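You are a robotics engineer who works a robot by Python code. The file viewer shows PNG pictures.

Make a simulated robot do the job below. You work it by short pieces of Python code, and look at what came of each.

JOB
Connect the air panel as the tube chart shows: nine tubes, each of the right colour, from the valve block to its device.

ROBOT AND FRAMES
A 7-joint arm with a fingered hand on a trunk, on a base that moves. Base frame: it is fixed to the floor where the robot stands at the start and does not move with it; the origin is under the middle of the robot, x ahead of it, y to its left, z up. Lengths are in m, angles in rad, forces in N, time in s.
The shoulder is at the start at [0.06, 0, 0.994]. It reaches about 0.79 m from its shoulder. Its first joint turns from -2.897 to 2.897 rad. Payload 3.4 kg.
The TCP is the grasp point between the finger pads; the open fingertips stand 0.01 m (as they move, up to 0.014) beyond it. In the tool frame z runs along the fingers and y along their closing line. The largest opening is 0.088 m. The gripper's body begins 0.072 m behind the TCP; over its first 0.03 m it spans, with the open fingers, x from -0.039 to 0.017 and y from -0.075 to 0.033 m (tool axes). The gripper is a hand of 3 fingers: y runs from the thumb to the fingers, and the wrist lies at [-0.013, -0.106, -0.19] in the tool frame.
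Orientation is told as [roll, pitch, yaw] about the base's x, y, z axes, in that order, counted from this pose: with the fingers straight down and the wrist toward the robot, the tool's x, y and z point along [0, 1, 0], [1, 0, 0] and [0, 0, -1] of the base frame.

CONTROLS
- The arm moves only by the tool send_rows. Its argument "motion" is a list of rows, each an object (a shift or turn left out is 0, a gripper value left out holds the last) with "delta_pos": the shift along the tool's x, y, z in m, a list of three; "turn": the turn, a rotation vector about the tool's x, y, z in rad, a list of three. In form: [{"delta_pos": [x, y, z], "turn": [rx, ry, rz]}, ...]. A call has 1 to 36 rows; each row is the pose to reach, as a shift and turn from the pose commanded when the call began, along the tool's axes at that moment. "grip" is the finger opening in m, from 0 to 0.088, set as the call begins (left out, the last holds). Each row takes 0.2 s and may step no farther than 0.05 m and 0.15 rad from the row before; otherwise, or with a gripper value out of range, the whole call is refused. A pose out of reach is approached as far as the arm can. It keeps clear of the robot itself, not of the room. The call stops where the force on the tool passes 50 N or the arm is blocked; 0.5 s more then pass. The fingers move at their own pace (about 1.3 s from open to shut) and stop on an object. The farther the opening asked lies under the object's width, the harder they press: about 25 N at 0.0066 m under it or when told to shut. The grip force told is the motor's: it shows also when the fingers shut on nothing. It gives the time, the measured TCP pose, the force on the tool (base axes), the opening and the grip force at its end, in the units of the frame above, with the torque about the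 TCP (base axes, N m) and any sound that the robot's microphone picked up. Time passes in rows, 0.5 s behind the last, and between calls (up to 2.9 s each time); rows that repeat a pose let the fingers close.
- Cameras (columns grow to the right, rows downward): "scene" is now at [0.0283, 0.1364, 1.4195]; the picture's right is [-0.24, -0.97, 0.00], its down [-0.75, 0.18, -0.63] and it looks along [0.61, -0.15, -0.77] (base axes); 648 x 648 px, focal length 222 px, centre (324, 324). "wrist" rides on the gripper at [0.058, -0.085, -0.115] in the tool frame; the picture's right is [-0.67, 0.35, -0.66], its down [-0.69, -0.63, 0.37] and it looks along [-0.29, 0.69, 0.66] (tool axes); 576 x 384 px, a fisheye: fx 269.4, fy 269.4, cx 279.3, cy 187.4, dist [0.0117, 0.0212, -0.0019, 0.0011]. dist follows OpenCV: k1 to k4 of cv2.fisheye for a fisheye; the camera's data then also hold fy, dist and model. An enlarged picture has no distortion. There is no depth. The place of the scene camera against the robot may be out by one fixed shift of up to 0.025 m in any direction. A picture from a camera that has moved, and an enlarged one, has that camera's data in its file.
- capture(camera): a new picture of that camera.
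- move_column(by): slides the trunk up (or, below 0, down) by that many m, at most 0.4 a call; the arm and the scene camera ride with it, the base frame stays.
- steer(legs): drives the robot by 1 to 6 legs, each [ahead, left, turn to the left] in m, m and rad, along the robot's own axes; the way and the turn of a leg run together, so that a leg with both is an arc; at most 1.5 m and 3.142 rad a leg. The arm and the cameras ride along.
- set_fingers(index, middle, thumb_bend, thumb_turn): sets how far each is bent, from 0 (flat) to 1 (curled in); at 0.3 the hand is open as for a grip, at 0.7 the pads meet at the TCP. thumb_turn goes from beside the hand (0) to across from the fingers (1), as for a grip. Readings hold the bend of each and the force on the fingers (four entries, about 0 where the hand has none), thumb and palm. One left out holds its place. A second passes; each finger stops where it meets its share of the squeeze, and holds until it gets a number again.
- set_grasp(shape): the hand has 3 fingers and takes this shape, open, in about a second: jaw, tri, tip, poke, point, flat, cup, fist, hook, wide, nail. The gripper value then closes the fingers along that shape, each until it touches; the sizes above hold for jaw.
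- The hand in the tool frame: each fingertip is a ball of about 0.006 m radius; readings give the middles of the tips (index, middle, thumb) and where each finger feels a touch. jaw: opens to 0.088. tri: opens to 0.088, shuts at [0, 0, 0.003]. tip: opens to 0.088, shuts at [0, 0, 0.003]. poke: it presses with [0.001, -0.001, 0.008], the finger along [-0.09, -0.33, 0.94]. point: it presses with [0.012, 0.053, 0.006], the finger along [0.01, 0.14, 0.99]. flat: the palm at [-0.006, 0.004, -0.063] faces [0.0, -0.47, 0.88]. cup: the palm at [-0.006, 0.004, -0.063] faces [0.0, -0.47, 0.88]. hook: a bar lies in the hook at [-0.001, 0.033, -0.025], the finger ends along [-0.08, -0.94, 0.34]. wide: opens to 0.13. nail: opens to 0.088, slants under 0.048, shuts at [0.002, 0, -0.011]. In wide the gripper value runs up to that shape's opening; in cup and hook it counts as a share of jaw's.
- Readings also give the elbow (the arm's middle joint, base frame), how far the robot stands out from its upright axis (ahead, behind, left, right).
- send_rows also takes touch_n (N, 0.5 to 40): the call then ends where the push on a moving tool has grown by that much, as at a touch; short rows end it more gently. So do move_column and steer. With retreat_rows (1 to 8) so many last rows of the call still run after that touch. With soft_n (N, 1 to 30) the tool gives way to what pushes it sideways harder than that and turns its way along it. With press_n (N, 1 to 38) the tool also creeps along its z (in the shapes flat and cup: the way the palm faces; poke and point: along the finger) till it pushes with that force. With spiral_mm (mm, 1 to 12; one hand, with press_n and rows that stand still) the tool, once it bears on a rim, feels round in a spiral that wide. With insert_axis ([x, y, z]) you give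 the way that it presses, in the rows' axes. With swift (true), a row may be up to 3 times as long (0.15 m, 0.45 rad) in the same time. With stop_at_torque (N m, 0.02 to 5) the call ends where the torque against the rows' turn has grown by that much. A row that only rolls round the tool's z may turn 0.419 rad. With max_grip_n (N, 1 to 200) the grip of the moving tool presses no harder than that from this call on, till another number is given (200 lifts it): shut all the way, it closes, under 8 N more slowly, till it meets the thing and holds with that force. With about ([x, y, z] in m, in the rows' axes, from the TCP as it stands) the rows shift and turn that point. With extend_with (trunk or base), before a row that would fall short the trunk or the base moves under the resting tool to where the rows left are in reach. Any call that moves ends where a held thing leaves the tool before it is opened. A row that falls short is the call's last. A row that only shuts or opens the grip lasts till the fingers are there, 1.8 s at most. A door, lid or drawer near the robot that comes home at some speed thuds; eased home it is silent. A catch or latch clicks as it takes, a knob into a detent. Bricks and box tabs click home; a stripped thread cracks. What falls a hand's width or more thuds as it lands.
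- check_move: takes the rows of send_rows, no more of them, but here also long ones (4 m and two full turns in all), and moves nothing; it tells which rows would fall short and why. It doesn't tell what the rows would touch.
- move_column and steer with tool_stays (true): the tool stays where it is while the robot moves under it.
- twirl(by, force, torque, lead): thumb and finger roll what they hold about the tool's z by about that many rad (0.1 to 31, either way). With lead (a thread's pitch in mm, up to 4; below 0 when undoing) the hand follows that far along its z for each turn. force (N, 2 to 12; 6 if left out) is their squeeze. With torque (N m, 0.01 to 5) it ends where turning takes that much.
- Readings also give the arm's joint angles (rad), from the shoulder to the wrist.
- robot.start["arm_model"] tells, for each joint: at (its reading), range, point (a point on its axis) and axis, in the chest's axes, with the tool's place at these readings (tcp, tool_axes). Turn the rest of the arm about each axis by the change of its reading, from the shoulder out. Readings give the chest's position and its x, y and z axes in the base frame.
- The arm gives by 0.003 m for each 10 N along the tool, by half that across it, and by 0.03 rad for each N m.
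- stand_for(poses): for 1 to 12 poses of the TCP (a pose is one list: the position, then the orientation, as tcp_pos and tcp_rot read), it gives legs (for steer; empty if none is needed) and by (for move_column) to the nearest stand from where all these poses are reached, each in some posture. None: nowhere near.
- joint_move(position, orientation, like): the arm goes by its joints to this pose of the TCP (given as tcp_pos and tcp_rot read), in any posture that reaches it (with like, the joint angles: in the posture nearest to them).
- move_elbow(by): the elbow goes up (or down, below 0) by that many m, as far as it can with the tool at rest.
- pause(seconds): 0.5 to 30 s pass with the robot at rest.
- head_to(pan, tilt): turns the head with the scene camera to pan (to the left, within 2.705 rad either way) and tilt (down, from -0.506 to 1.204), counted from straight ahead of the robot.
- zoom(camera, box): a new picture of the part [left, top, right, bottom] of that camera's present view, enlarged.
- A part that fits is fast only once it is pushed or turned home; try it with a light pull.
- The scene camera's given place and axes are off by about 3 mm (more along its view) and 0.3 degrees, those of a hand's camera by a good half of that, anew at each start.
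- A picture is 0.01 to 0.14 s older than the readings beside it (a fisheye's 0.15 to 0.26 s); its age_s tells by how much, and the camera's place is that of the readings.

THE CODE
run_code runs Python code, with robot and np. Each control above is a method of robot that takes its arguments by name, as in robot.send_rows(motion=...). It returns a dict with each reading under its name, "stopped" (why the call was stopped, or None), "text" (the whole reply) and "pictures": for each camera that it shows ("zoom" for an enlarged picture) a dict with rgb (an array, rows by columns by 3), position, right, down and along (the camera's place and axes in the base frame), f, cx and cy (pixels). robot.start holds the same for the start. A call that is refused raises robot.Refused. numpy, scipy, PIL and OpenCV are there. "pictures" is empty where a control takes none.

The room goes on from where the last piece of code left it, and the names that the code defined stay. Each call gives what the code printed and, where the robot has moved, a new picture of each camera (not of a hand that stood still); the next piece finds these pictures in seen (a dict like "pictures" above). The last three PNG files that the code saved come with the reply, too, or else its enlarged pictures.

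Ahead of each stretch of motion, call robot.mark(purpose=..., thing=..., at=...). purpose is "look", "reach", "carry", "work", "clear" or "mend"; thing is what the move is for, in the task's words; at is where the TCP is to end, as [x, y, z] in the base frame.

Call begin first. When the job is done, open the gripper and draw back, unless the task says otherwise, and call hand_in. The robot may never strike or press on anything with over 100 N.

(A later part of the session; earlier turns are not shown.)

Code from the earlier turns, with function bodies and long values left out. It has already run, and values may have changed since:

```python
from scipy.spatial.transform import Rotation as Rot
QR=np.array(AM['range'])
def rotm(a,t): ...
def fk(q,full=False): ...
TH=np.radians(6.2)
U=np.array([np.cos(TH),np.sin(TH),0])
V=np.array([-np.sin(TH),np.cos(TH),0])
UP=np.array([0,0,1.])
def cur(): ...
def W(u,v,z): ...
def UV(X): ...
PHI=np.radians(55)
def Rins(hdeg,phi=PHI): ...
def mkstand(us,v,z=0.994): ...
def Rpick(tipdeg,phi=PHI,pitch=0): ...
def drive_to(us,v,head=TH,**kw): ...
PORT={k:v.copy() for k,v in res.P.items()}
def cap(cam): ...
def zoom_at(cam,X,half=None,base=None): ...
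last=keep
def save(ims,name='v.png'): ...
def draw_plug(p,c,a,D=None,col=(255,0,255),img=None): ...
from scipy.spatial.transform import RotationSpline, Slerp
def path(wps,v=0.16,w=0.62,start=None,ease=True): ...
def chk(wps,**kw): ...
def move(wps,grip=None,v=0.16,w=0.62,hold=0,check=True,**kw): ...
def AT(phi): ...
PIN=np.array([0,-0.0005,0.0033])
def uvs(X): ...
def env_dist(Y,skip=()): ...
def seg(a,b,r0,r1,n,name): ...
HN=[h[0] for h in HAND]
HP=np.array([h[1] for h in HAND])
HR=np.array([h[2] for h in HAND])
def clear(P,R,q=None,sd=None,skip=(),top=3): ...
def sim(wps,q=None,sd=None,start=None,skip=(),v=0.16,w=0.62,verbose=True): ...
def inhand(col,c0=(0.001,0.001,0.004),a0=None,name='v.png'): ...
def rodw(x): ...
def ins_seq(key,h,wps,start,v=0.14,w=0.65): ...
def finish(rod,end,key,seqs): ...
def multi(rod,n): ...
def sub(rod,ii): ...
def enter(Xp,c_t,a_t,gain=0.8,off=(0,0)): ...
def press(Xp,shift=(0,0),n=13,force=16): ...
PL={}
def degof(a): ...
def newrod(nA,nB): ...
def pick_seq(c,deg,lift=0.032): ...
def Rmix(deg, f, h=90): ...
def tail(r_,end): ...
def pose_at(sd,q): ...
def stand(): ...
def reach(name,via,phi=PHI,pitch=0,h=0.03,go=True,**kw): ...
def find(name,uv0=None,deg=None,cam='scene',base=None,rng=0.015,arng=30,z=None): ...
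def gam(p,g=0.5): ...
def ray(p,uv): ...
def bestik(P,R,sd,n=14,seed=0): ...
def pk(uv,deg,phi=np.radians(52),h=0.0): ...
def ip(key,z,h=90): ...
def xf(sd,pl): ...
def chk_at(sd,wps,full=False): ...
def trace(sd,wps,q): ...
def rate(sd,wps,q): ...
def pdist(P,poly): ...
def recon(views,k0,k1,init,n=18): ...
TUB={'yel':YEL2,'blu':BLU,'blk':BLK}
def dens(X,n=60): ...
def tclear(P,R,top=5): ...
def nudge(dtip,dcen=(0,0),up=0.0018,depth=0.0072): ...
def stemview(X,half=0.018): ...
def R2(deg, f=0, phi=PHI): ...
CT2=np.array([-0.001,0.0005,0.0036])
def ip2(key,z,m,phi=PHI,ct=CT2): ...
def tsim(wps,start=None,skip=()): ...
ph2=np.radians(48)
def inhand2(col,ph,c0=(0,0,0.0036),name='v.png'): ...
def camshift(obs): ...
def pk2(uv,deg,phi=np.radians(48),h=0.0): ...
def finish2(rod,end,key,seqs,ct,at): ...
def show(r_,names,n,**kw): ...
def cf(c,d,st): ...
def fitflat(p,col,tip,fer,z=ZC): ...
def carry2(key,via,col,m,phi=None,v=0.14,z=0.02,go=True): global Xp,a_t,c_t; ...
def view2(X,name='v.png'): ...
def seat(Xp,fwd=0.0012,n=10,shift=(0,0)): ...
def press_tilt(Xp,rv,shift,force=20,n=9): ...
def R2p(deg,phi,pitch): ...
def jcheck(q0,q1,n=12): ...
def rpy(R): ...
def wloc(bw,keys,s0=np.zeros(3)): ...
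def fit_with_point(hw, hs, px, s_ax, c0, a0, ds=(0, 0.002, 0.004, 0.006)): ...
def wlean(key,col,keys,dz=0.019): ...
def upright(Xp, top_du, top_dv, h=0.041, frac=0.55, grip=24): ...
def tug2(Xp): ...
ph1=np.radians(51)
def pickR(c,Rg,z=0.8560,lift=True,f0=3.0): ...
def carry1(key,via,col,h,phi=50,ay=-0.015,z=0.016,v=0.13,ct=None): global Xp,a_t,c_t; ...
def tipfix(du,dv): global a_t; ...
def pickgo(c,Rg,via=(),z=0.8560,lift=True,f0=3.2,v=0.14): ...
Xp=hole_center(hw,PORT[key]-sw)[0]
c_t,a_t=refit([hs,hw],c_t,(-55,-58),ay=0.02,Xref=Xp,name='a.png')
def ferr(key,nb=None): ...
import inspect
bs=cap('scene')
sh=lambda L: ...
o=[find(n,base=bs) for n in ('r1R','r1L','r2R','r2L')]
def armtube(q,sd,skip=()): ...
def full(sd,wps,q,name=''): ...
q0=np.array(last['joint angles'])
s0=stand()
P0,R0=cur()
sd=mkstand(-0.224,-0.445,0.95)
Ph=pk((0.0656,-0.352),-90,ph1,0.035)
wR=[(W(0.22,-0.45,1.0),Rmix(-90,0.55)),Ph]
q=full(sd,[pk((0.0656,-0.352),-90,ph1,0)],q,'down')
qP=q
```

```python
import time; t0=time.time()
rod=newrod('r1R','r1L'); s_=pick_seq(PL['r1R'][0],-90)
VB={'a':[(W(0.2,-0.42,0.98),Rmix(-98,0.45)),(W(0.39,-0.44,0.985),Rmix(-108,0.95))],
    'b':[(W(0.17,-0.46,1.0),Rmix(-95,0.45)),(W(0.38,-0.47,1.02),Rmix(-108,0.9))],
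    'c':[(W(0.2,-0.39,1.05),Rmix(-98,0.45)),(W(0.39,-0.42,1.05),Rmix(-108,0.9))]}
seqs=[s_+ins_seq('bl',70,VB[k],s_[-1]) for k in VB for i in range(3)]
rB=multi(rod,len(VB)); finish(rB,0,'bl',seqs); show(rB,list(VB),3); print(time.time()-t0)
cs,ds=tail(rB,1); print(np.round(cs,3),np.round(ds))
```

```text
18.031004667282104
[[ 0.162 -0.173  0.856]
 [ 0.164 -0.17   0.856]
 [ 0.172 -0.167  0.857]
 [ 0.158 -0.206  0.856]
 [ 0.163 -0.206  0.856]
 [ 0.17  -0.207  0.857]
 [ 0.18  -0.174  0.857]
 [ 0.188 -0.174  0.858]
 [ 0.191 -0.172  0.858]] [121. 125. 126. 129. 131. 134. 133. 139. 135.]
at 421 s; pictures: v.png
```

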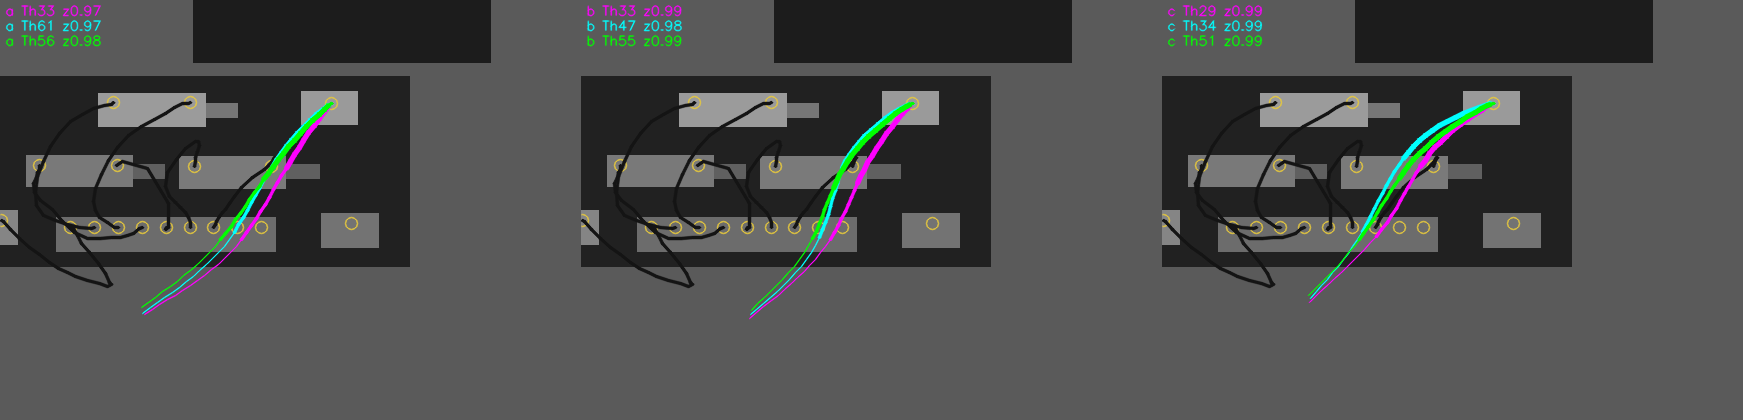

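```python
rod=newrod('r1R','r1L'); rod.posts=list(rod.posts)+[np.array([0.367,-0.338,1.03]),np.array([0.282,-0.259,0.96])]
VB={'b':[(W(0.17,-0.46,1.0),Rmix(-95,0.45)),(W(0.38,-0.47,1.02),Rmix(-108,0.9))],
    'd':[(W(0.13,-0.50,0.95),Rmix(-92,0.35)),(W(0.28,-0.54,0.99),Rmix(-100,0.7)),(W(0.42,-0.46,0.99),Rmix(-108,0.97))],
    'e':[(W(0.11,-0.53,0.94),Rmix(-92,0.35)),(W(0.26,-0.59,0.98),Rmix(-100,0.7)),(W(0.41,-0.48,0.99),Rmix(-108,0.97))]}
seqs=[s_+ins_seq('bl',70,VB[k],s_[-1]) for k in VB for i in range(3)]
rB=multi(rod,len(VB)); finish(rB,0,'bl',seqs); show(rB,list(VB),3)
cs,ds=tail(rB,1); print(np.round(cs,3),np.round(ds))
for k in VB: full(sd,[(W(0.0656,-0.352,0.89),Rmix(-90,0))]+VB[k]+[ip('bl',0.016,70)],qP,k)
for i in (1,4,7):
    P,R=pk2(cs[i],ds[i]); print(i,[(k,round(d*1000)) for k,d in clear(P,R)],tclear(P,R,2))
```

```text
[[ 0.158 -0.206  0.856]
 [ 0.163 -0.206  0.856]
 [ 0.17  -0.207  0.857]
 [ 0.133 -0.233  0.855]
 [ 0.137 -0.234  0.855]
 [ 0.148 -0.234  0.856]
 [ 0.125 -0.268  0.856]
 [ 0.128 -0.268  0.856]
 [ 0.132 -0.263  0.856]] [129. 132. 135. 133. 134. 147. 143. 135. 151.]
b       n21 err 0.000 marg 0.20(q4) dq 0.18 q4 0.95..2.37 [0.43 0.91 0.49 0.95 0.6  0.56 0.04] [('index-blow', 40), ('thumb-blow', 41)] [('thumb-k2', 95), ('cam-k2', 100)] arm 173 k2
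d       n22 err 0.000 marg 0.14(q4) dq 0.19 q4 0.95..2.43 [ 0.31  0.87  0.25  0.95  0.87  0.62 -0.07] [('index-blow', 40), ('thumb-blow', 41)] [('thumb-k2', 95), ('cam-k2', 100)] arm 173 k2
e       n24 err 0.000 marg 0.09(q4) dq 0.20 q4 0.95..2.47 [ 0.21  0.86  0.05  0.95  1.06  0.67 -0.13] [('index-blow', 40), ('thumb-blow', 41)] [('thumb-k2', 95), ('cam-k2', 100)] arm 173 k2
1 [('palm-valve', 8), ('mid-valve', 10), ('index-valve', 19)] [('palm-k2', 35), ('palm-b2', 38)]
4 [('mid-table', 19), ('palm-valve', 29), ('mid-valve', 34)] [('palm-k2', 59), ('palm-b2', 71)]
7 [('mid-table', 19), ('palm-valve', 37), ('mid-plate', 40)] [('palm-k2', 77), ('index-k2', 79)]
at 421 s; pictures: v.png
```

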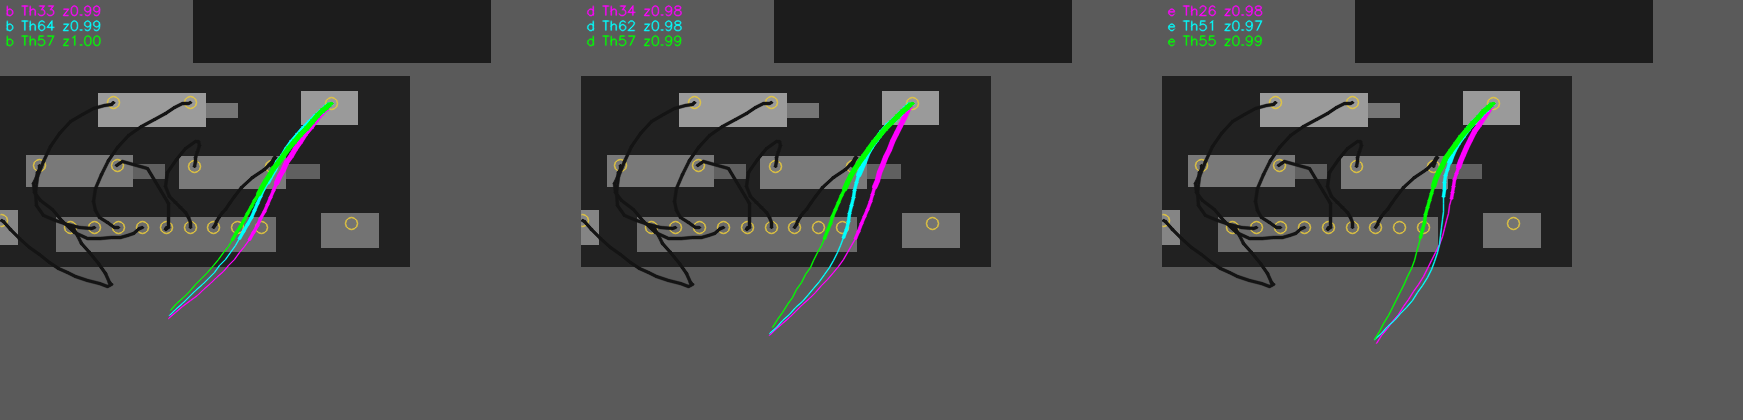

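```python
rD=sub(rB,[3,4,5]); cs,ds=tail(rD,1)
def pick2_seq(c,deg,lift=0.032):
    R=R2(deg,0,ph2); T=rodw(c)-R@CT2; return [(T,R)]*2+path([(T+UP*lift,R)],start=(T,R))
def ins2_seq(key,m,wps,start,v=0.14):
    Ph,Rh=ip2(key,0.02,m,ph2); return [start]+path(list(wps)+[(Ph,Rh)],start=start,v=v)+[(Ph,Rh)]*2+path([(Ph-UP*0.032,Rh)],start=(Ph,Rh),v=0.05)
V4s={'a':lambda d:[(W(0.16,-0.26,0.98),R2(d+(210-d)*0.35,0.55,ph2)),(W(0.235,-0.295,0.985),R2(205,0.95,ph2))],
     'b':lambda d:[(W(0.15,-0.25,1.04),R2(d+(210-d)*0.3,0.6,ph2)),(W(0.23,-0.295,1.04),R2(200,1,ph2))],
     'c':lambda d:[(W(0.15,-0.28,0.96),R2(d+(210-d)*0.6,0.45,ph2)),(W(0.235,-0.305,0.97),R2(210,0.9,ph2))]}
seqs=[]
for k in V4s:
    for i in range(3): s2=pick2_seq(cs[i],ds[i]); seqs.append(s2+ins2_seq('4',210,V4s[k](ds[i]),s2[-1]))
r4=multi(rD,3); finish2(r4,1,'4',seqs,CT2,AT(-ph2)); show(r4,list(V4s),3)
qb=trace(sd,[(W(0.0656,-0.352,0.89),Rmix(-90,0))]+VB['d']+[ip('bl',0.016,70)],qP)[0][-1]
q=full(sd,[(W(0.40,-0.47,1.0),Rmix(-112,1)),(W(0.25,-0.40,1.05),R2(190,0.55,ph2)),pk2(cs[1],ds[1],ph2,0.06)],qb,'toL'); q=full(sd,[pk2(cs[1],ds[1],ph2,0.03)],q,'dn')
for k in V4s: full(sd,V4s[k](ds[1])+[ip2('4',0.02,210,ph2),ip2('4',-0.012,210,ph2+0.15)],q,k)
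```

```text
toL     n34 err 0.000 marg 0.21(q6) dq 0.13 q4 0.49..1.87 [ 0.33  0.31  0.48  1.87  0.95  1.02 -0.93] [('index-blow', 44), ('thumb-blow', 44)] [('palm-k2', 63), ('mid-k2', 65)] arm 152 k2
dn      n2 err 0.000 marg 0.66(q4) dq 0.04 q4 1.89..1.90 [ 0.32  0.37  0.48  1.9   0.97  0.96 -1.  ] [('mid-valve', 45), ('palm-valve', 46)] [('palm-k2', 59), ('mid-k2', 66)] arm 151 k2
a       n22 err 0.000 marg 0.02(q7) dq 0.37 q4 1.59..1.90 [ 0.83  0.71  1.03  1.74  0.72  0.74 -2.98] [('thumb-valve', 12), ('index-valve', 13)] [('index-k2', 23), ('mid-k2', 34)] arm 150 k2
b       n24 err 0.000 marg 0.02(q7) dq 0.45 q4 1.59..1.90 [ 0.82  0.7   1.02  1.74  0.73  0.74 -2.99] [('thumb-valve', 12), ('index-valve', 13)] [('index-k2', 23), ('mid-k2', 34)] arm 150 k2
c       n21 err 0.000 marg 0.03(q7) dq 0.28 q4 1.56..1.90 [ 0.84  0.72  1.05  1.74  0.7   0.73 -2.97] [('thumb-valve', 12), ('index-valve', 13)] [('index-k2', 23), ('mid-k2', 34)] arm 145 k2
at 421 s; pictures: v.png
```

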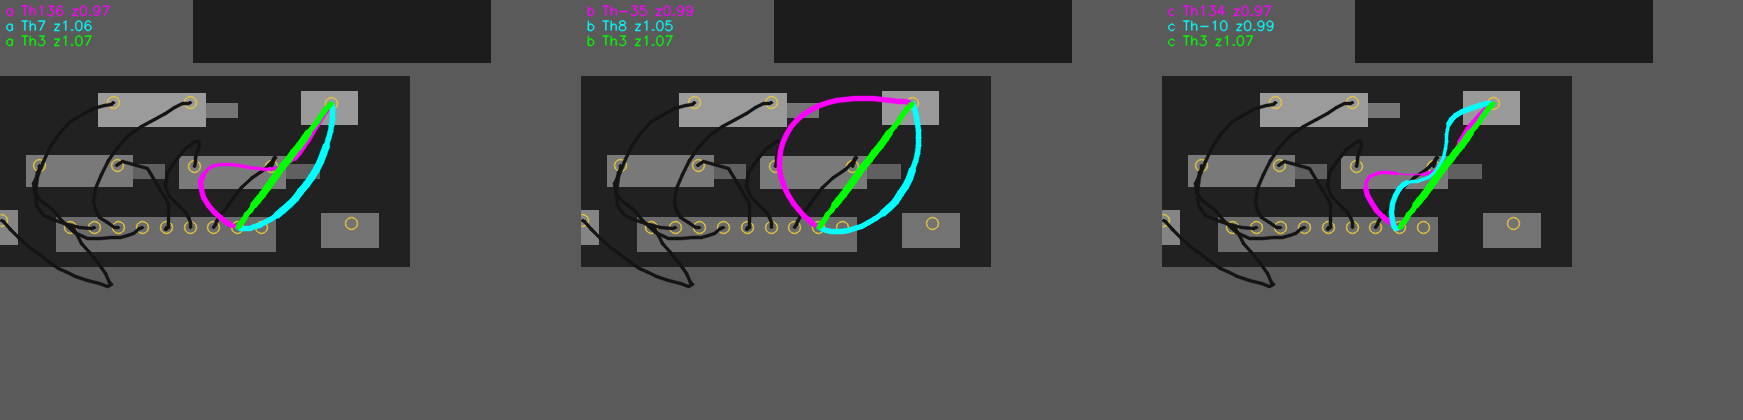

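```python
THING='red tube'
c,a=PL['r1R']; Pg=c-Rpick(degof(a),ph1)@PIN
robot.mark(purpose='reach',thing=THING,at=[float(x) for x in Pg])
r=drive_to(-0.224,-0.445)
r=reach('r1R',[(W(0.22,-0.45,1.0),Rmix(-90,0.55))],ph1)
```

```text
t 421.9 stop: None | uvz [ 0.3591 -0.4299  0.9456] rot [ 0.864 -0.038  0.139] F [-0.7, 0.4, -0.1] T [-0.02, -0.03, -0.01] w 0.0272 gf 0.0
   q [ 0.65  0.78  0.61  1.21  0.7   0.82 -0.42] elb [-0.05 -0.55  1.11] 
base [0.1745, -0.4284, 0.105] [-0.2835 -0.447   0.9493]
sim rows 23 err 0.0001 margin 0.23 maxdq 0.13 q [ 0.8  -0.99  1.33  2.33  0.16  0.75  0.22] [('wrist-table', 1), ('forearm-table', 1), ('wrist-plate', 24), ('thumb-vac', 59), ('mid-blow', 78)]
23 rows: every row is in reach
t 426.6 stop: stopped in row 22: the force on the tool passed its limit at 69 N (the readings are from after the stop); the commanded pose is now the measured one | uvz [ 0.1081 -0.3737  0.8934] rot [-1.349  0.004 -0.048] F [0.3, 0.4, 0.5] T [0.17, 0.07, -0.06] w 0.0279 gf 0.2
   q [-0.64  0.48  0.19  1.98 -1.27  1.69  1.07] elb [-0.11 -0.35  1.16] {"joints allow a turn about the tool's z of": [1.92, -2.269], 'stops so far': '1, the hardest at 69 N', 'stopped in row 22': 'the force on the tool passed its limit at 69 N (the readings are from after the stop); the commanded pose is now the measured one'}
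   err mm [ 44.3 -19.    4.9] rad 0.2619
at 427 s; hardest force stop 69 N; pictures: scene, wrist
```

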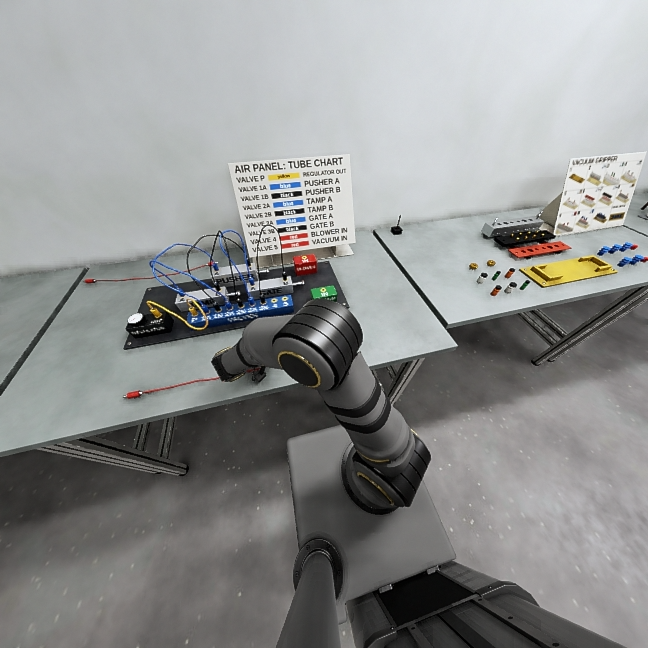

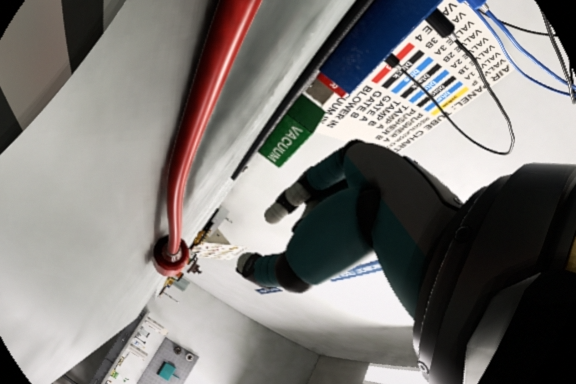

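```python
print(ph1,PHI,ph2, rpy(Rpick(-90,ph1)), rpy(Rmix(-90,0.55)), rpy(cur()[1]))
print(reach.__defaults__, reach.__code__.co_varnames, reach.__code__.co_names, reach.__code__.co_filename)
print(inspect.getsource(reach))
c,a=PL['r1R']; print(UV(c),degof(a))
T,R=cur(); q=np.array(last['joint angles']); print([(k,round(d*1000)) for k,d in clear(T,R,q,stand(),top=6)])
bs=cap('scene'); save([zoom_at('scene',W(0.066,-0.15,0.86),190,bs)],'v.png')
```

```text
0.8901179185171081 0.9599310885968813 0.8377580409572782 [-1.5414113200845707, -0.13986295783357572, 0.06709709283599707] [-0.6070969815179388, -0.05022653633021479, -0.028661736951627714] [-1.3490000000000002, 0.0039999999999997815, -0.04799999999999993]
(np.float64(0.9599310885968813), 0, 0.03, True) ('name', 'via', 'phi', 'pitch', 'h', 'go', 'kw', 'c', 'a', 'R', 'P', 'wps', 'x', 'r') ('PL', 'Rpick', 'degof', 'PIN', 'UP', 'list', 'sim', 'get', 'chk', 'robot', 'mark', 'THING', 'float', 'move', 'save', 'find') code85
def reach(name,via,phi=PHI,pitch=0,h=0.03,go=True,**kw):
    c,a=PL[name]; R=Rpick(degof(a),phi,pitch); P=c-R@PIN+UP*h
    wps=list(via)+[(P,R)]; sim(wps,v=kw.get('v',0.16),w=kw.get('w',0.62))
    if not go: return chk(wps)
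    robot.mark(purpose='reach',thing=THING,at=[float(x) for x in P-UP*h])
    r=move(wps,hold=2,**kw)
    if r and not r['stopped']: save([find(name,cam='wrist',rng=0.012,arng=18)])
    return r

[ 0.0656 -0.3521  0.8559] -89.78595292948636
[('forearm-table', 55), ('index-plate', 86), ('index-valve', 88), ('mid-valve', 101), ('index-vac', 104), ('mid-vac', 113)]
at 427 s; pictures: v.png
```

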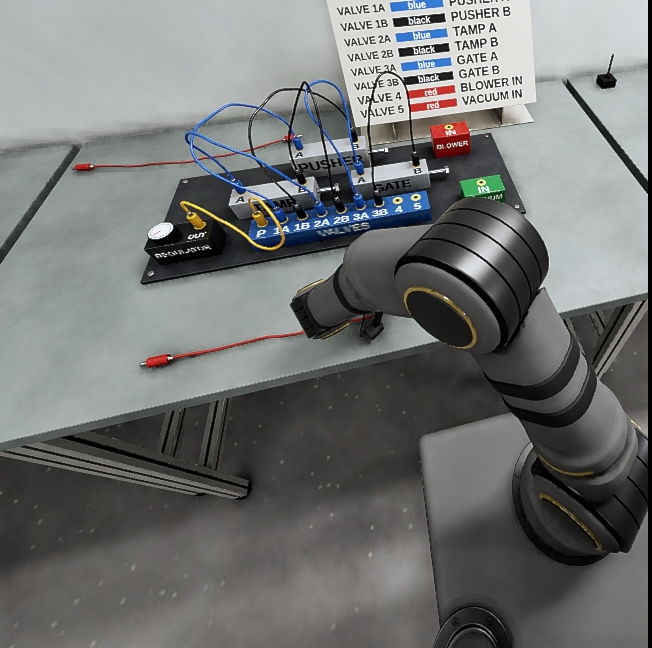

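```python
print(UP,U,V); print(np.round(Rpick(-90,ph1),3)); print(np.round(cur()[1],3)); print(np.round(R0,3))
```

```text
[0. 0. 1.] [0.9942 0.108  0.    ] [-0.108   0.9942  0.    ]
[[-0.084  0.994  0.068]
 [ 0.773  0.108 -0.626]
 [-0.629  0.    -0.777]]
[[-0.079  0.991 -0.109]
 [ 0.885  0.019 -0.465]
 [-0.458 -0.133 -0.879]]
[[-0.119  0.989 -0.083]
 [ 0.641  0.14   0.754]
 [ 0.758  0.037 -0.651]]
at 427 s; pictures: none, as the robot has not moved
```

```python
R0=np.array([[0.,1,0],[1,0,0],[0,0,-1]])
def toolR(rot,_R=np.array([[0.,1,0],[1,0,0],[0,0,-1]])): return Rot.from_euler('xyz',rot).as_matrix()@_R
import types,dis,builtins
def gl(code):
    s={i.argval for i in dis.get_instructions(code) if i.opname=='LOAD_GLOBAL'}
    for c_ in code.co_consts:
        if isinstance(c_,types.CodeType): s|=gl(c_)
    return s
used={}
for n_,f_ in list(globals().items()):
    if isinstance(f_,types.FunctionType) and f_.__code__.co_filename.startswith('code'):
        for g_ in gl(f_.__code__):
            if g_ in globals() and not callable(globals()[g_]) and not isinstance(globals()[g_],types.ModuleType): used.setdefault(g_,[]).append(n_)
print({k:v[:4] for k,v in used.items()})
print(rpy(Rpick(-90,ph1)),rpy(cur()[1]))
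T,R=cur(); X=uvs(T+HP@R.T); zz=X[:,2]-HR-0.8485
for n_ in sorted(set(HN)): print(n_,round(1000*min(z for z,m in zip(zz,HN) if m==n_)))
print('cam',UV(cap('wrist')['position']))
```

```text
{'robot': ['Z', 'drive_to', 'cap', 'chk'], 'R0': ['rpy_of'], 'cal0': ['S'], 'U0': ['uvs', 'W', 'UV', 'rodw'], 'MUV': ['uvs', 'rodw', 'grab'], 'AX': ['fk'], 'TA': ['fk'], 'PT': ['fk'], 'TP': ['fk'], 'Q0': ['fk'], 'last': ['cur', 'drive_to', 'tag', 'stand'], 'CMD': ['row', 'drive_to'], 'V': ['W', 'UV', 'hd', 'fit_plug'], 'UP': ['W', 'Rpick', 'Rins', 'ik'], 'U': ['W', 'UV', 'hd', 'fit_plug'], 'QR': ['ik', 'sim', 'bestik', 'rate'], 'TH': ['mkstand'], 'CAL': ['C', 'BA'], 'PKEYS': ['add_rings', 'topview'], 'OBS': ['add_rings', 'BA', 'add_plug', 'add_holes'], 'PORT': ['add_rings', 'BA', 'add_plug', 'measure'], 'DN': ['BA'], 'TIPOBS': ['BA'], 'EXTRA': ['BA'], 'SIGP': ['BA'], 'SIG': ['BA'], 'VK': ['BA'], 'TT': ['part_pts', 'draw_tips'], 'DIM': ['draw_plug', 'fit_plug', 'ins_pose', 'align'], 'ZT': ['grasp_pose'], 'PIN': ['pk', 'pinch', 'pick', 'hov'], 'ZC': ['pk', 'find', 'two', 'pk2'], 'RO': ['hole_center', 'ring_draw'], 'RI': ['hole_center', 'ring_draw'], 'a_t': ['tiph', 'lean', 'carry', 'realign'], 'c_t': ['tiph', 'lean', 'carry', 'realign'], 'BOX': ['env_dist', 'topview'], 'DONE': ['env_dist', 'newrod'], 'HR': ['clear', 'tclear'], 'HN': ['clear', 'hold_geom', 'tclear'], 'HP': ['clear', 'tclear'], 'THING': ['release', 'pick', 'enter', 'reach'], 'DEST': ['pick', 'grasp3', 'pickR', 'pickgo'], 'PHI': ['inhand', 'hov'], 'COLS': ['draw_rod', 'topview'], 'fs': ['findpic'], 'NN': ['grab', 'setfix', 'setpar', 'tail'], 'SN': ['setfix'], 'CT0': ['hold_geom', 'ins_seq', 'pick_seq', 'IP'], 'AT0': ['hold_geom', 'ins_seq', 'IP', 'carry'], 'HRb': ['hold_geom'], 'HPb': ['hold_geom'], 'R': ['tilt'], 'LS': ['setpar'],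 'Rb': ['probe'], 'sd': ['probe'], 'PL': ['find', 'newrod', 'reach', 'fit3'], 'ENS': ['newrod'], 'YEL': ['trial2'], 'Xp': ['realign', 'nudge', 'fit_with_point'], 'TUB': ['tclear', 'tsim', 'show', 'armtube'], 'CT2': ['pick2_seq'], 'ph2': ['pick2_seq', 'ins2_seq']}
[-0.6806784082777886, 0.0, 0.10821041362364853] [-1.3490000000000002, 0.0040000000000000036, -0.04799999999999993]
cam -11
index 39
mid 53
palm 46
thumb 39
wrist 49
cam [ 0.0449 -0.2367  0.8626]
at 427 s; pictures: none, as the robot has not moved
```

```python
def guard(wps,lim=0.006,skip=0,**kw):
    T,R=cur(); assert np.allclose(rpy(R),last['tcp_rot'],atol=1e-3) and abs(rpy(Rpick(-90,0.89))[0]+0.6808)<0.01
    big=np.array([n in('cam','wrist','palm','mid') for n in HN]); worst=(9,'')
    for P,Rr in path(wps,**kw)[skip:]:
        d=env_dist(uvs(P+HP[big]@Rr.T)); worst=min(worst,min(((v_-HR[big]).min(),k) for k,v_ in d.items()))
    print('   guard %.0f mm %s'%(worst[0]*1000,worst[1])); return worst[0]>lim
c,a=PL['r1R']; Rg=Rpick(degof(a),ph1); Pg=c-Rg@PIN; T,R=cur()
Rm=Slerp([0,1],Rot.from_matrix([R,Rg]))(0.4).as_matrix()
wps=[(T+UP*0.018-U*0.008,Rm),(Pg+UP*0.035,Rg)]
sim(wps); print([round(UV(P+Rr@np.array([0.058,-0.085,-0.115]))[2],3) for P,Rr in path(wps)])
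if guard(wps,skip=2):
    robot.mark(purpose='mend',thing=THING,at=[float(x) for x in Pg+UP*0.035])
    r=move(wps,hold=2)
    if r and not r['stopped']: save([find('r1R',cam='wrist',rng=0.012,arng=18)])
```

```text
sim rows 9 err 0.0001 margin 0.24 maxdq 0.10 q [-0.58 -0.1   0.26  2.33 -1.01  1.14  1.16] [('cam-table', -6), ('index-plate', 72), ('index-valve', 77), ('mid-valve', 131)]
[np.float64(0.867), np.float64(0.881), np.float64(0.9), np.float64(0.917), np.float64(0.93), np.float64(0.94), np.float64(0.945), np.float64(0.946), np.float64(0.946)]
   guard 29 mm table
9 rows: every row is in reach
t 428.9 stop: None | uvz [ 0.0666 -0.3501  0.8939] rot [-0.687 -0.001  0.112] F [0.8, -0.5, 0.0] T [0.03, -0.01, -0.01] w 0.0279 gf 0.1
   q [-0.58 -0.1   0.26  2.32 -1.01  1.14  1.15] elb [-0.22 -0.44  1.21] {'mean force': [-0.02, 0.14, -0.17], "joints allow a turn about the tool's z of": [2.793, -3.316], 'stops so far': '1, the hardest at 69 N'}
   err mm [ 0.5 -0.   0.4] rad 0.0064
r1R 0.78 fit c [ 0.0654 -0.3534  0.8559] a [ 0.0008 -1.      0.    ] deg -90.0 n [[('b', 93), ('s', 13), ('f', 10)]] cost 5.2
at 429 s; pictures: scene, wrist, v.png
```

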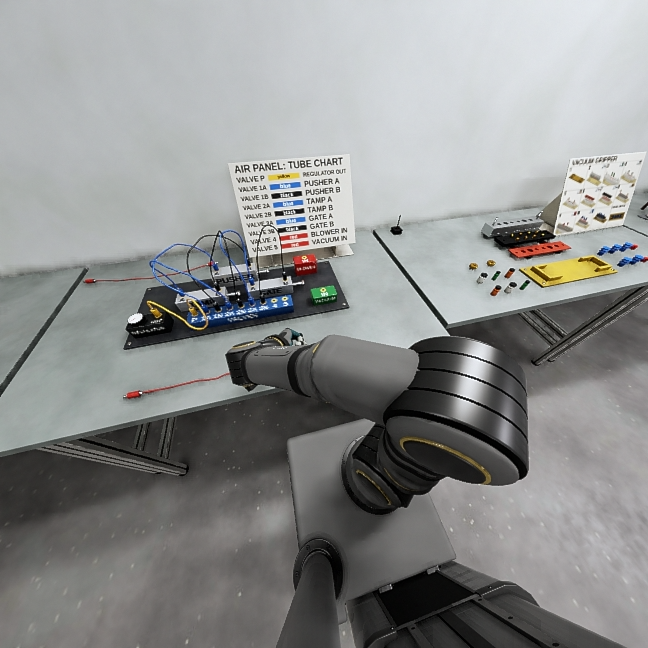

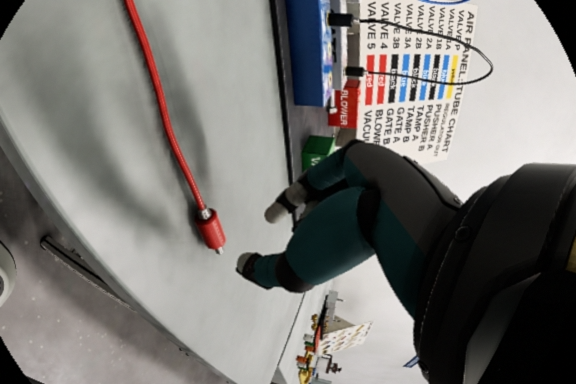

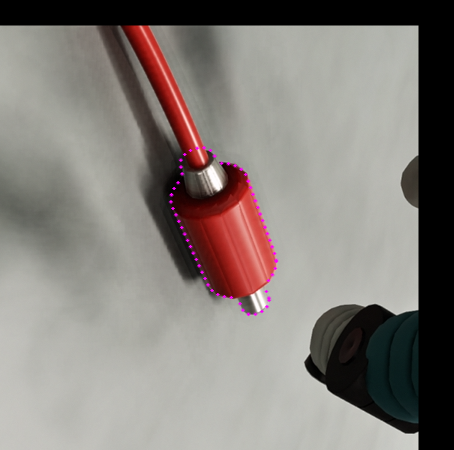

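```python
c,a=PL['r1R']; DEST=PORT['bl']+UP*0.015
r=pickgo(c,Rpick(degof(a),ph1))
ct,at=inhand('r',a0=AT(ph1))
full(stand(),VB['d']+[ip('bl',0.016,70),ip('bl',-0.013,70)],np.array(last['joint angles']),'carry'); print(chk(VB['d']+[ip('bl',0.016,70),ip('bl',-0.013,70)]))
```

```text
t 430.5 stop: None | uvz [ 0.0658 -0.3509  0.8594] rot [-0.678 -0.004  0.11 ] F [-0.4, 0.5, 1.1] T [0.0, 0.0, 0.01] w 0.0279 gf 0.1
   q [-0.58 -0.02  0.26  2.37 -1.08  1.09  1.29] elb [-0.21 -0.42  1.21] {'touch': [None, None, [0.0029, -0.0235, 0.0098]], "joints allow a turn about the tool's z of": [2.967, -3.84], 'stops so far': '1, the hardest at 69 N'}
[0.1, 0.1, 0.0, 0.1, 0.6, 0.0] plug in tool [ 0.0003 -0.0004  0.0043]
t 431.9 stop: None | uvz [ 0.0662 -0.3512  0.8602] rot [-0.679 -0.009  0.113] F [2.5, -1.0, 5.5] T [-0.03, -0.1, 0.02] w 0.0068 gf 10.2
   q [-0.58 -0.01  0.26  2.37 -1.09  1.09  1.3 ] elb [-0.21 -0.42  1.21] {'mean force': [1.05, 0.13, 4.54], 'touch': [[0.0002, 0.0106, 0.0073], None, [0.0005, -0.0072, 0.0025]], "joints allow a turn about the tool's z of": [2.967, -3.84], 'stops so far': '1, the hardest at 69 N'}
[14.1, 0.0, 0.0, 0.0, 8.6, 0.0] [[-0.0005, 0.0113, 0.0039], [-0.007, -0.0027, -0.0425], [-0.0001, -0.011, 0.004]]
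t 433.3 stop: None | uvz [ 0.0671 -0.3509  0.8902] rot [-0.679 -0.004  0.109] F [0.0, -0.8, -0.9] T [0.0, 0.01, 0.02] w 0.0056 gf 4.9
   q [-0.57 -0.09  0.26  2.33 -1.02  1.13  1.17] elb [-0.22 -0.43  1.21] {'touch': [[0.0002, 0.0076, 0.004], None, [-0.0003, -0.0067, 0.0032]], "joints allow a turn about the tool's z of": [2.793, -3.665], 'stops so far': '1, the hardest at 69 N'}
[5.3, 0.0, 0.1, 0.1, 5.3, 0.0] [[-0.0005, 0.0113, 0.0039], [-0.0078, -0.002, -0.0481], [-0.0001, -0.011, 0.004]]
in hand [0.0013 0.0009 0.0031] [-0.7602  0.0456  0.6481] n 0.0033 s 0.0007 phi 49.6
carry   n22 err 0.000 marg 0.11(q4) dq 0.42 q4 0.94..2.45 [-2.53 -1.07 -2.22  1.    0.02  0.46  0.28] [('index-blow', 11), ('thumb-blow', 12)] [('thumb-k2', 96), ('cam-k2', 97)] arm 171 k2
22 rows: every row is in reach
True
at 433 s; pictures: scene, wrist, v.png
```

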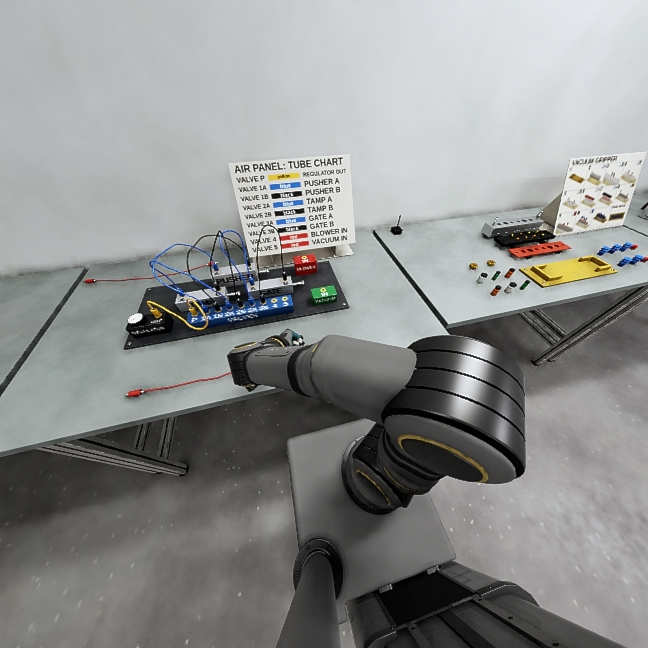

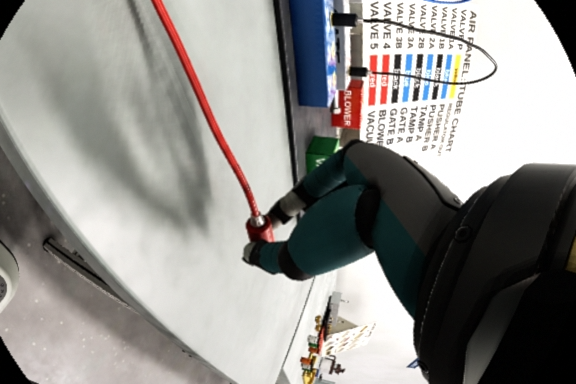

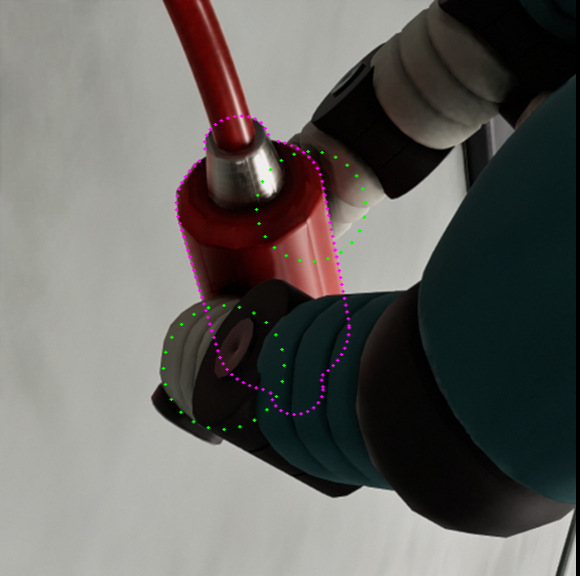

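```python
qn_=np.array(last['joint angles'])
VC={'f':[(W(0.17,-0.45,0.915),Rmix(-90,0.15)),(W(0.27,-0.54,0.955),Rmix(-96,0.6)),(W(0.41,-0.47,0.985),Rmix(-108,0.97))],
    'g':[(W(0.15,-0.44,0.905),Rmix(-88,0.1)),(W(0.24,-0.55,0.94),Rmix(-92,0.5)),(W(0.40,-0.49,0.985),Rmix(-106,0.95))],
    'h':[(W(0.18,-0.48,0.92),Rmix(-85,0.2)),(W(0.30,-0.55,0.96),Rmix(-96,0.65)),(W(0.42,-0.47,0.985),Rmix(-108,0.97))]}
for k in VC:
    wp=VC[k]+[ip('bl',0.016,70)]; full(stand(),wp,qn_,k); print('    q2',np.round(trace(stand(),wp,qn_)[0][::2,1],2))
seqs=[s_+ins_seq('bl',70,VC[k],s_[-1]) for k in VC for i in range(3)]
rB=multi(rod,len(VC)); finish(rB,0,'bl',seqs); show(rB,list(VC),3)
cs,ds=tail(rB,1); print(np.round(cs,3),np.round(ds))
```

```text
f       n21 err 0.000 marg 0.23(q4) dq 0.37 q4 0.95..2.34 [ 0.05  0.88 -0.28  0.95  1.33  0.77 -0.18] [('index-blow', 40), ('thumb-blow', 41)] [('thumb-k2', 95), ('cam-k2', 100)] arm 173 k2
    q2 [-0.1  -0.15 -0.15 -0.09  0.02  0.21  0.39  0.55  0.69  0.83  0.88]
g       n21 err 0.000 marg 0.22(q4) dq 0.42 q4 0.95..2.34 [-0.01  0.89 -0.4   0.95  1.42  0.81 -0.19] [('index-blow', 40), ('thumb-blow', 41)] [('thumb-k2', 95), ('cam-k2', 100)] arm 173 k2
    q2 [-0.1  -0.16 -0.17 -0.12  0.03  0.26  0.45  0.62  0.76  0.86  0.89]
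h       n21 err 0.000 marg 0.20(q4) dq 0.38 q4 0.95..2.37 [-0.    0.89 -0.38  0.95  1.41  0.8  -0.19] [('index-blow', 40), ('thumb-blow', 41)] [('thumb-k2', 95), ('cam-k2', 100)] arm 173 k2
    q2 [-0.11 -0.2  -0.22 -0.13  0.05  0.28  0.49  0.64  0.75  0.85  0.89]
[[ 0.146 -0.213  0.855]
 [ 0.149 -0.214  0.856]
 [ 0.158 -0.213  0.856]
 [ 0.145 -0.225  0.855]
 [ 0.148 -0.226  0.855]
 [ 0.153 -0.223  0.856]
 [ 0.148 -0.226  0.856]
 [ 0.149 -0.228  0.855]
 [ 0.153 -0.224  0.856]] [125. 125. 137. 125. 125. 131. 120. 125. 131.]
at 433 s; pictures: v.png
```

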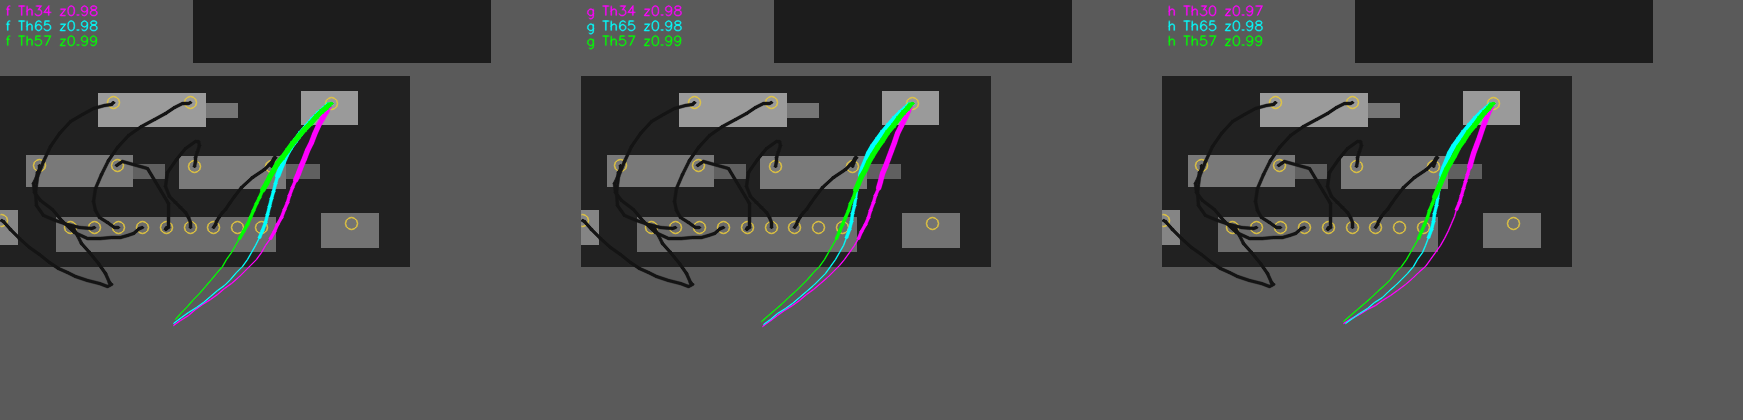

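```python
vg=[(W(0.145,-0.46,0.91),Rmix(-88,0.12)),(W(0.235,-0.57,0.945),Rmix(-92,0.5)),(W(0.40,-0.495,0.985),Rmix(-106,0.95))]
qq=full(stand(),vg+[ip('bl',0.016,70)],qn_,'g2')
if qq[1]>0 and guard(vg+[ip('bl',0.016,70)]): r=carry1('bl',vg,'r',70,phi=49.5)
```

```text
g2      n21 err 0.000 marg 0.19(q4) dq 0.47 q4 0.95..2.37 [-0.07  0.92 -0.52  0.95  1.52  0.85 -0.2 ] [('index-blow', 40), ('thumb-blow', 41)] [('thumb-k2', 95), ('cam-k2', 100)] arm 173 k2
   guard 42 mm blow
sim rows 25 err 0.0001 margin 0.19 maxdq 0.39 q [-0.11  0.91 -0.57  0.94  1.44  0.81 -0.19] [('thumb-blow', 42), ('index-blow', 43), ('mid-blow', 48), ('index-vac', 61), ('index-plate', 75)]
25 rows: every row is in reach
t 438.9 stop: None | uvz [ 0.4494 -0.4273  0.9533] rot [ 0.864 -0.013 -0.24 ] F [-0.7, -0.2, -0.1] T [-0.03, 0.01, -0.04] w 0.0058 gf 4.3
   q [-0.1   0.9  -0.54  0.95  1.41  0.8  -0.2 ] elb [-0.   -0.44  1.09] {'mean force': [-0.08, 0.07, -0.43], 'touch': [[-0.0008, 0.0082, 0.004], None, [0.0004, -0.0071, 0.0028]], "joints allow a turn about the tool's z of": [0.524, -0.873], 'stops so far': '1, the hardest at 69 N'}
   err mm [-1.1 -1.4 -0.4] rad 0.0020
scene ring offset uv mm [1.9 0.6] score 14.7
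wrist ring offset uv mm [0. 1.] score 14.5
   phi 55.3 ay 0.022 [-0.0005  0.0017  0.0051] score 109
   phi 55.4 ay 0.021 [-0.0005  0.0017  0.0051] score 110
   phi 55.4 ay 0.021 [-0.0005  0.0018  0.0052] score 109
tip-port mm [-0.6 -5.3 13.7] centre [-0.5 -2.7 38.3] tilt [-0.2 -6.2]
at 439 s; pictures: scene, wrist, v.png
```

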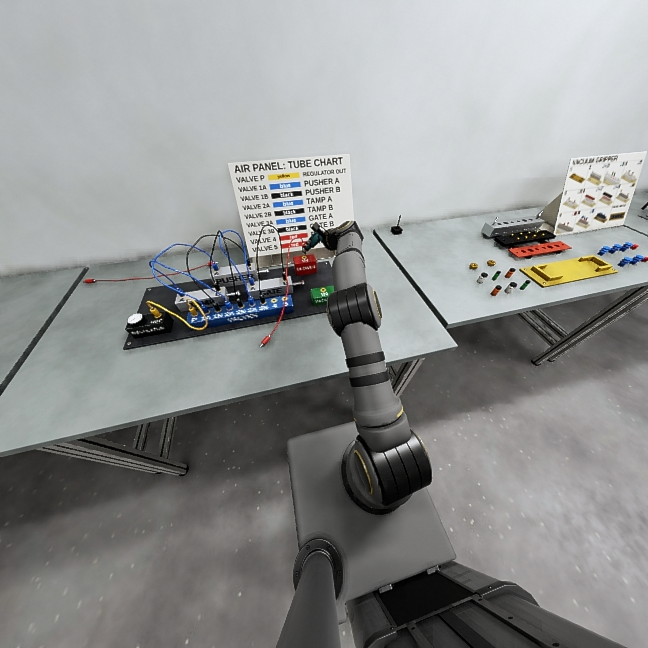

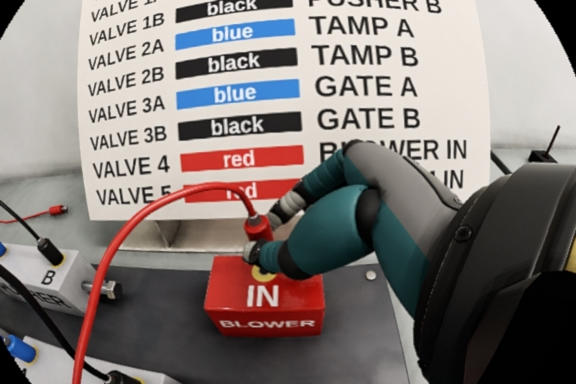

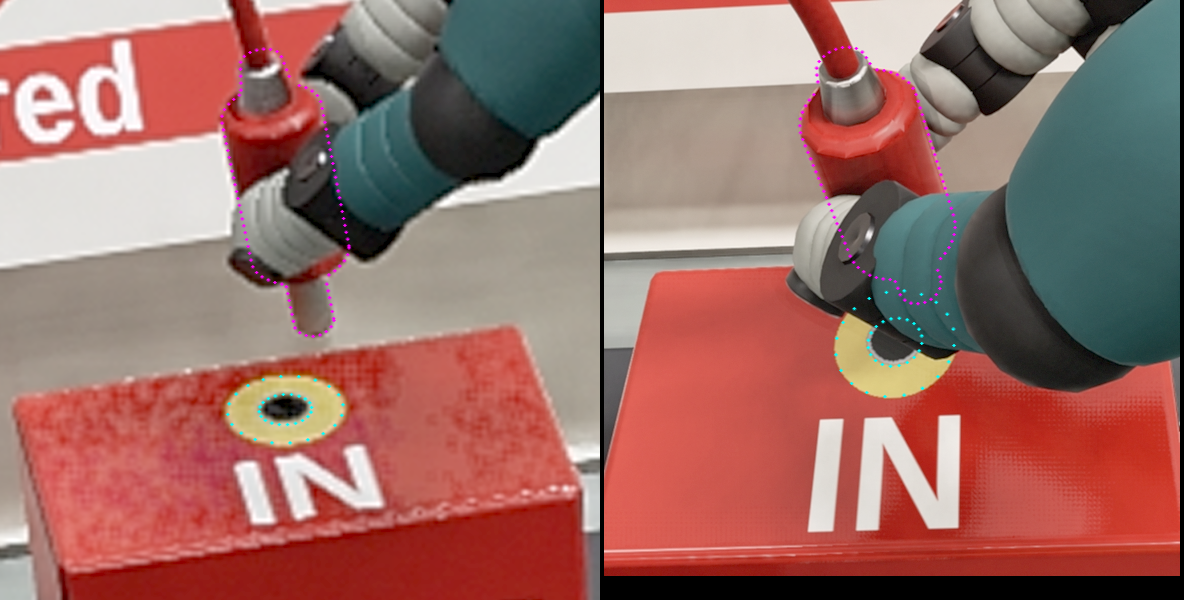

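```python
r=enter(Xp,c_t,a_t,gain=0.9)
g=ferr('bl'); w=zoom_at('wrist',PORT['bl']+UP*0.02,56,cap('wrist'))
T,R=cur(); w['col']='r'; w['fing']=True
save([g,draw_plug(gam(w,0.8),T+R@c_t,R@a_t)],'v.png'); print('tilt',np.degrees([(R@a_t)@U,(R@a_t)@V]))
```

```text
t 442.2 stop: stopped in row 11: the force on the tool changed by as much as was asked; the commanded pose now lies on the row's line, as far along as the tool got | uvz [ 0.4501 -0.4235  0.9333] rot [ 0.96   0.014 -0.242] F [0.3, -0.4, 2.2] T [-0.03, 0.01, -0.03] w 0.0072 gf 8.6
   q [-0.06  0.92 -0.46  0.99  1.52  0.79 -0.28] elb [-0.   -0.45  1.08] {'touch': [[-0.0003, 0.0077, 0.0041], None, [0.0016, -0.0068, 0.0036]], "joints allow a turn about the tool's z of": [0.698, -0.873], 'stops so far': '1, the hardest at 69 N', 'stopped in row 11': "the force on the tool changed by as much as was asked; the commanded pose now lies on the row's line, as far along as the tool got"}
tip mm [ 0.4  1.3 -6.1] [10.0, 0.0, 0.0, 0.1, 9.8, 0.1]
tilt [ 0.2377 -0.4873]
at 442 s; pictures: scene, wrist, v.png
```

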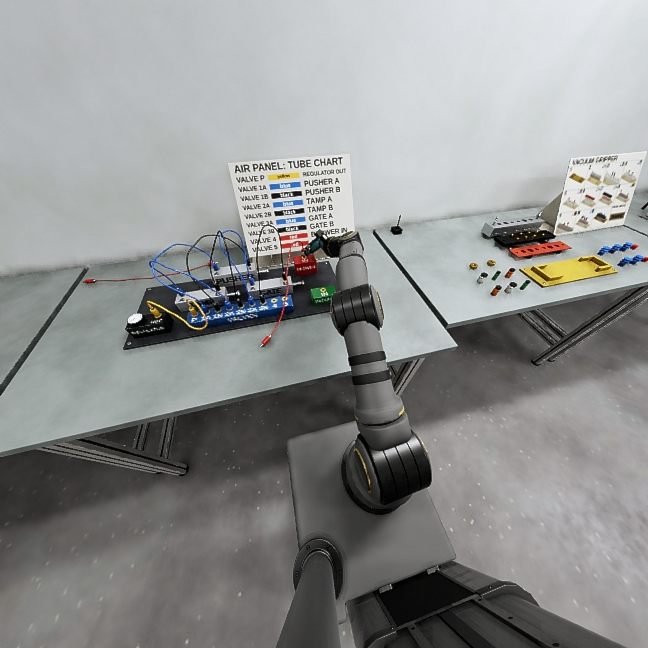

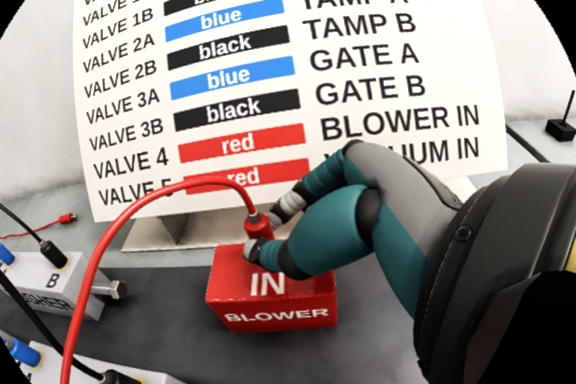

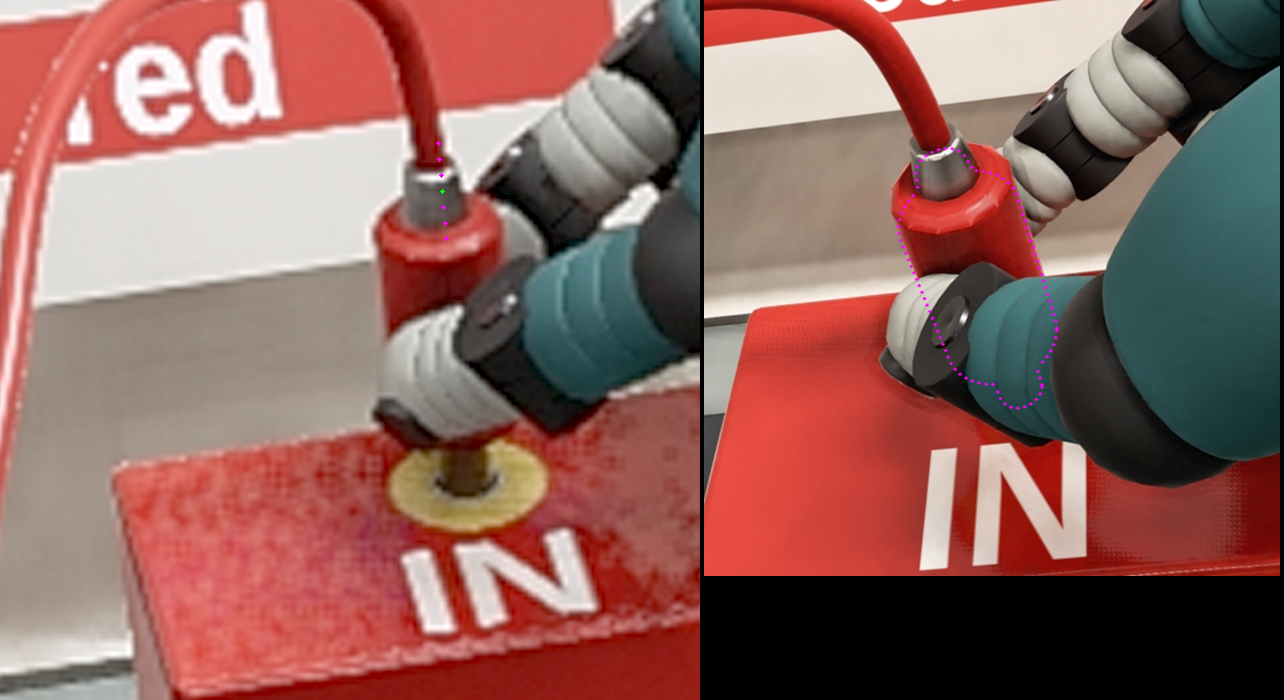

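```python
r=press(Xp,shift=(0,-0.0006),n=11,force=17)
print(r.get('heard'))
if 'heard' in r: rt=tug2(Xp)
g=ferr('bl'); save([g],'v.png')
```

```text
t 444.7 stop: None | uvz [ 0.4498 -0.4252  0.9235] rot [ 0.967  0.006 -0.239] F [-0.3, 0.0, 16.8] T [0.05, -0.05, 0.02] w 0.0058 gf 23.8
   q [-0.04  0.93 -0.44  1.    1.55  0.78 -0.33] elb [ 0.   -0.45  1.08] {'mean force': [-0.71, 0.05, 10.72], 'touch': [[0.0009, 0.0075, 0.004], None, [0.0025, -0.0064, 0.0025]], "joints allow a turn about the tool's z of": [0.698, -0.873], 'heard': 'snap', 'stops so far': '1, the hardest at 69 N'}
tip mm [  0.4  -0.2 -15.9] [24.2, 0.1, 0.1, 0.0, 25.3, 0.0]
snap
t 446.1 stop: None | uvz [ 0.4504 -0.4251  0.9268] rot [ 0.957  0.017 -0.241] F [-1.1, 1.1, -3.9] T [0.02, 0.05, -0.02] w 0.0053 gf 23.8
   q [-0.05  0.92 -0.44  1.    1.52  0.78 -0.3 ] elb [-0.   -0.45  1.08] {'touch': [[0.0007, 0.0084, 0.0037], None, [-0.001, -0.0066, 0.002]], "joints allow a turn about the tool's z of": [0.698, -0.873], 'stops so far': '1, the hardest at 69 N'}
tip mm [  0.6  -0.4 -12.6] [17.6, 0.0, 0.1, 0.0, 18.8, 0.1]
at 446 s; pictures: scene, wrist, v.png
```

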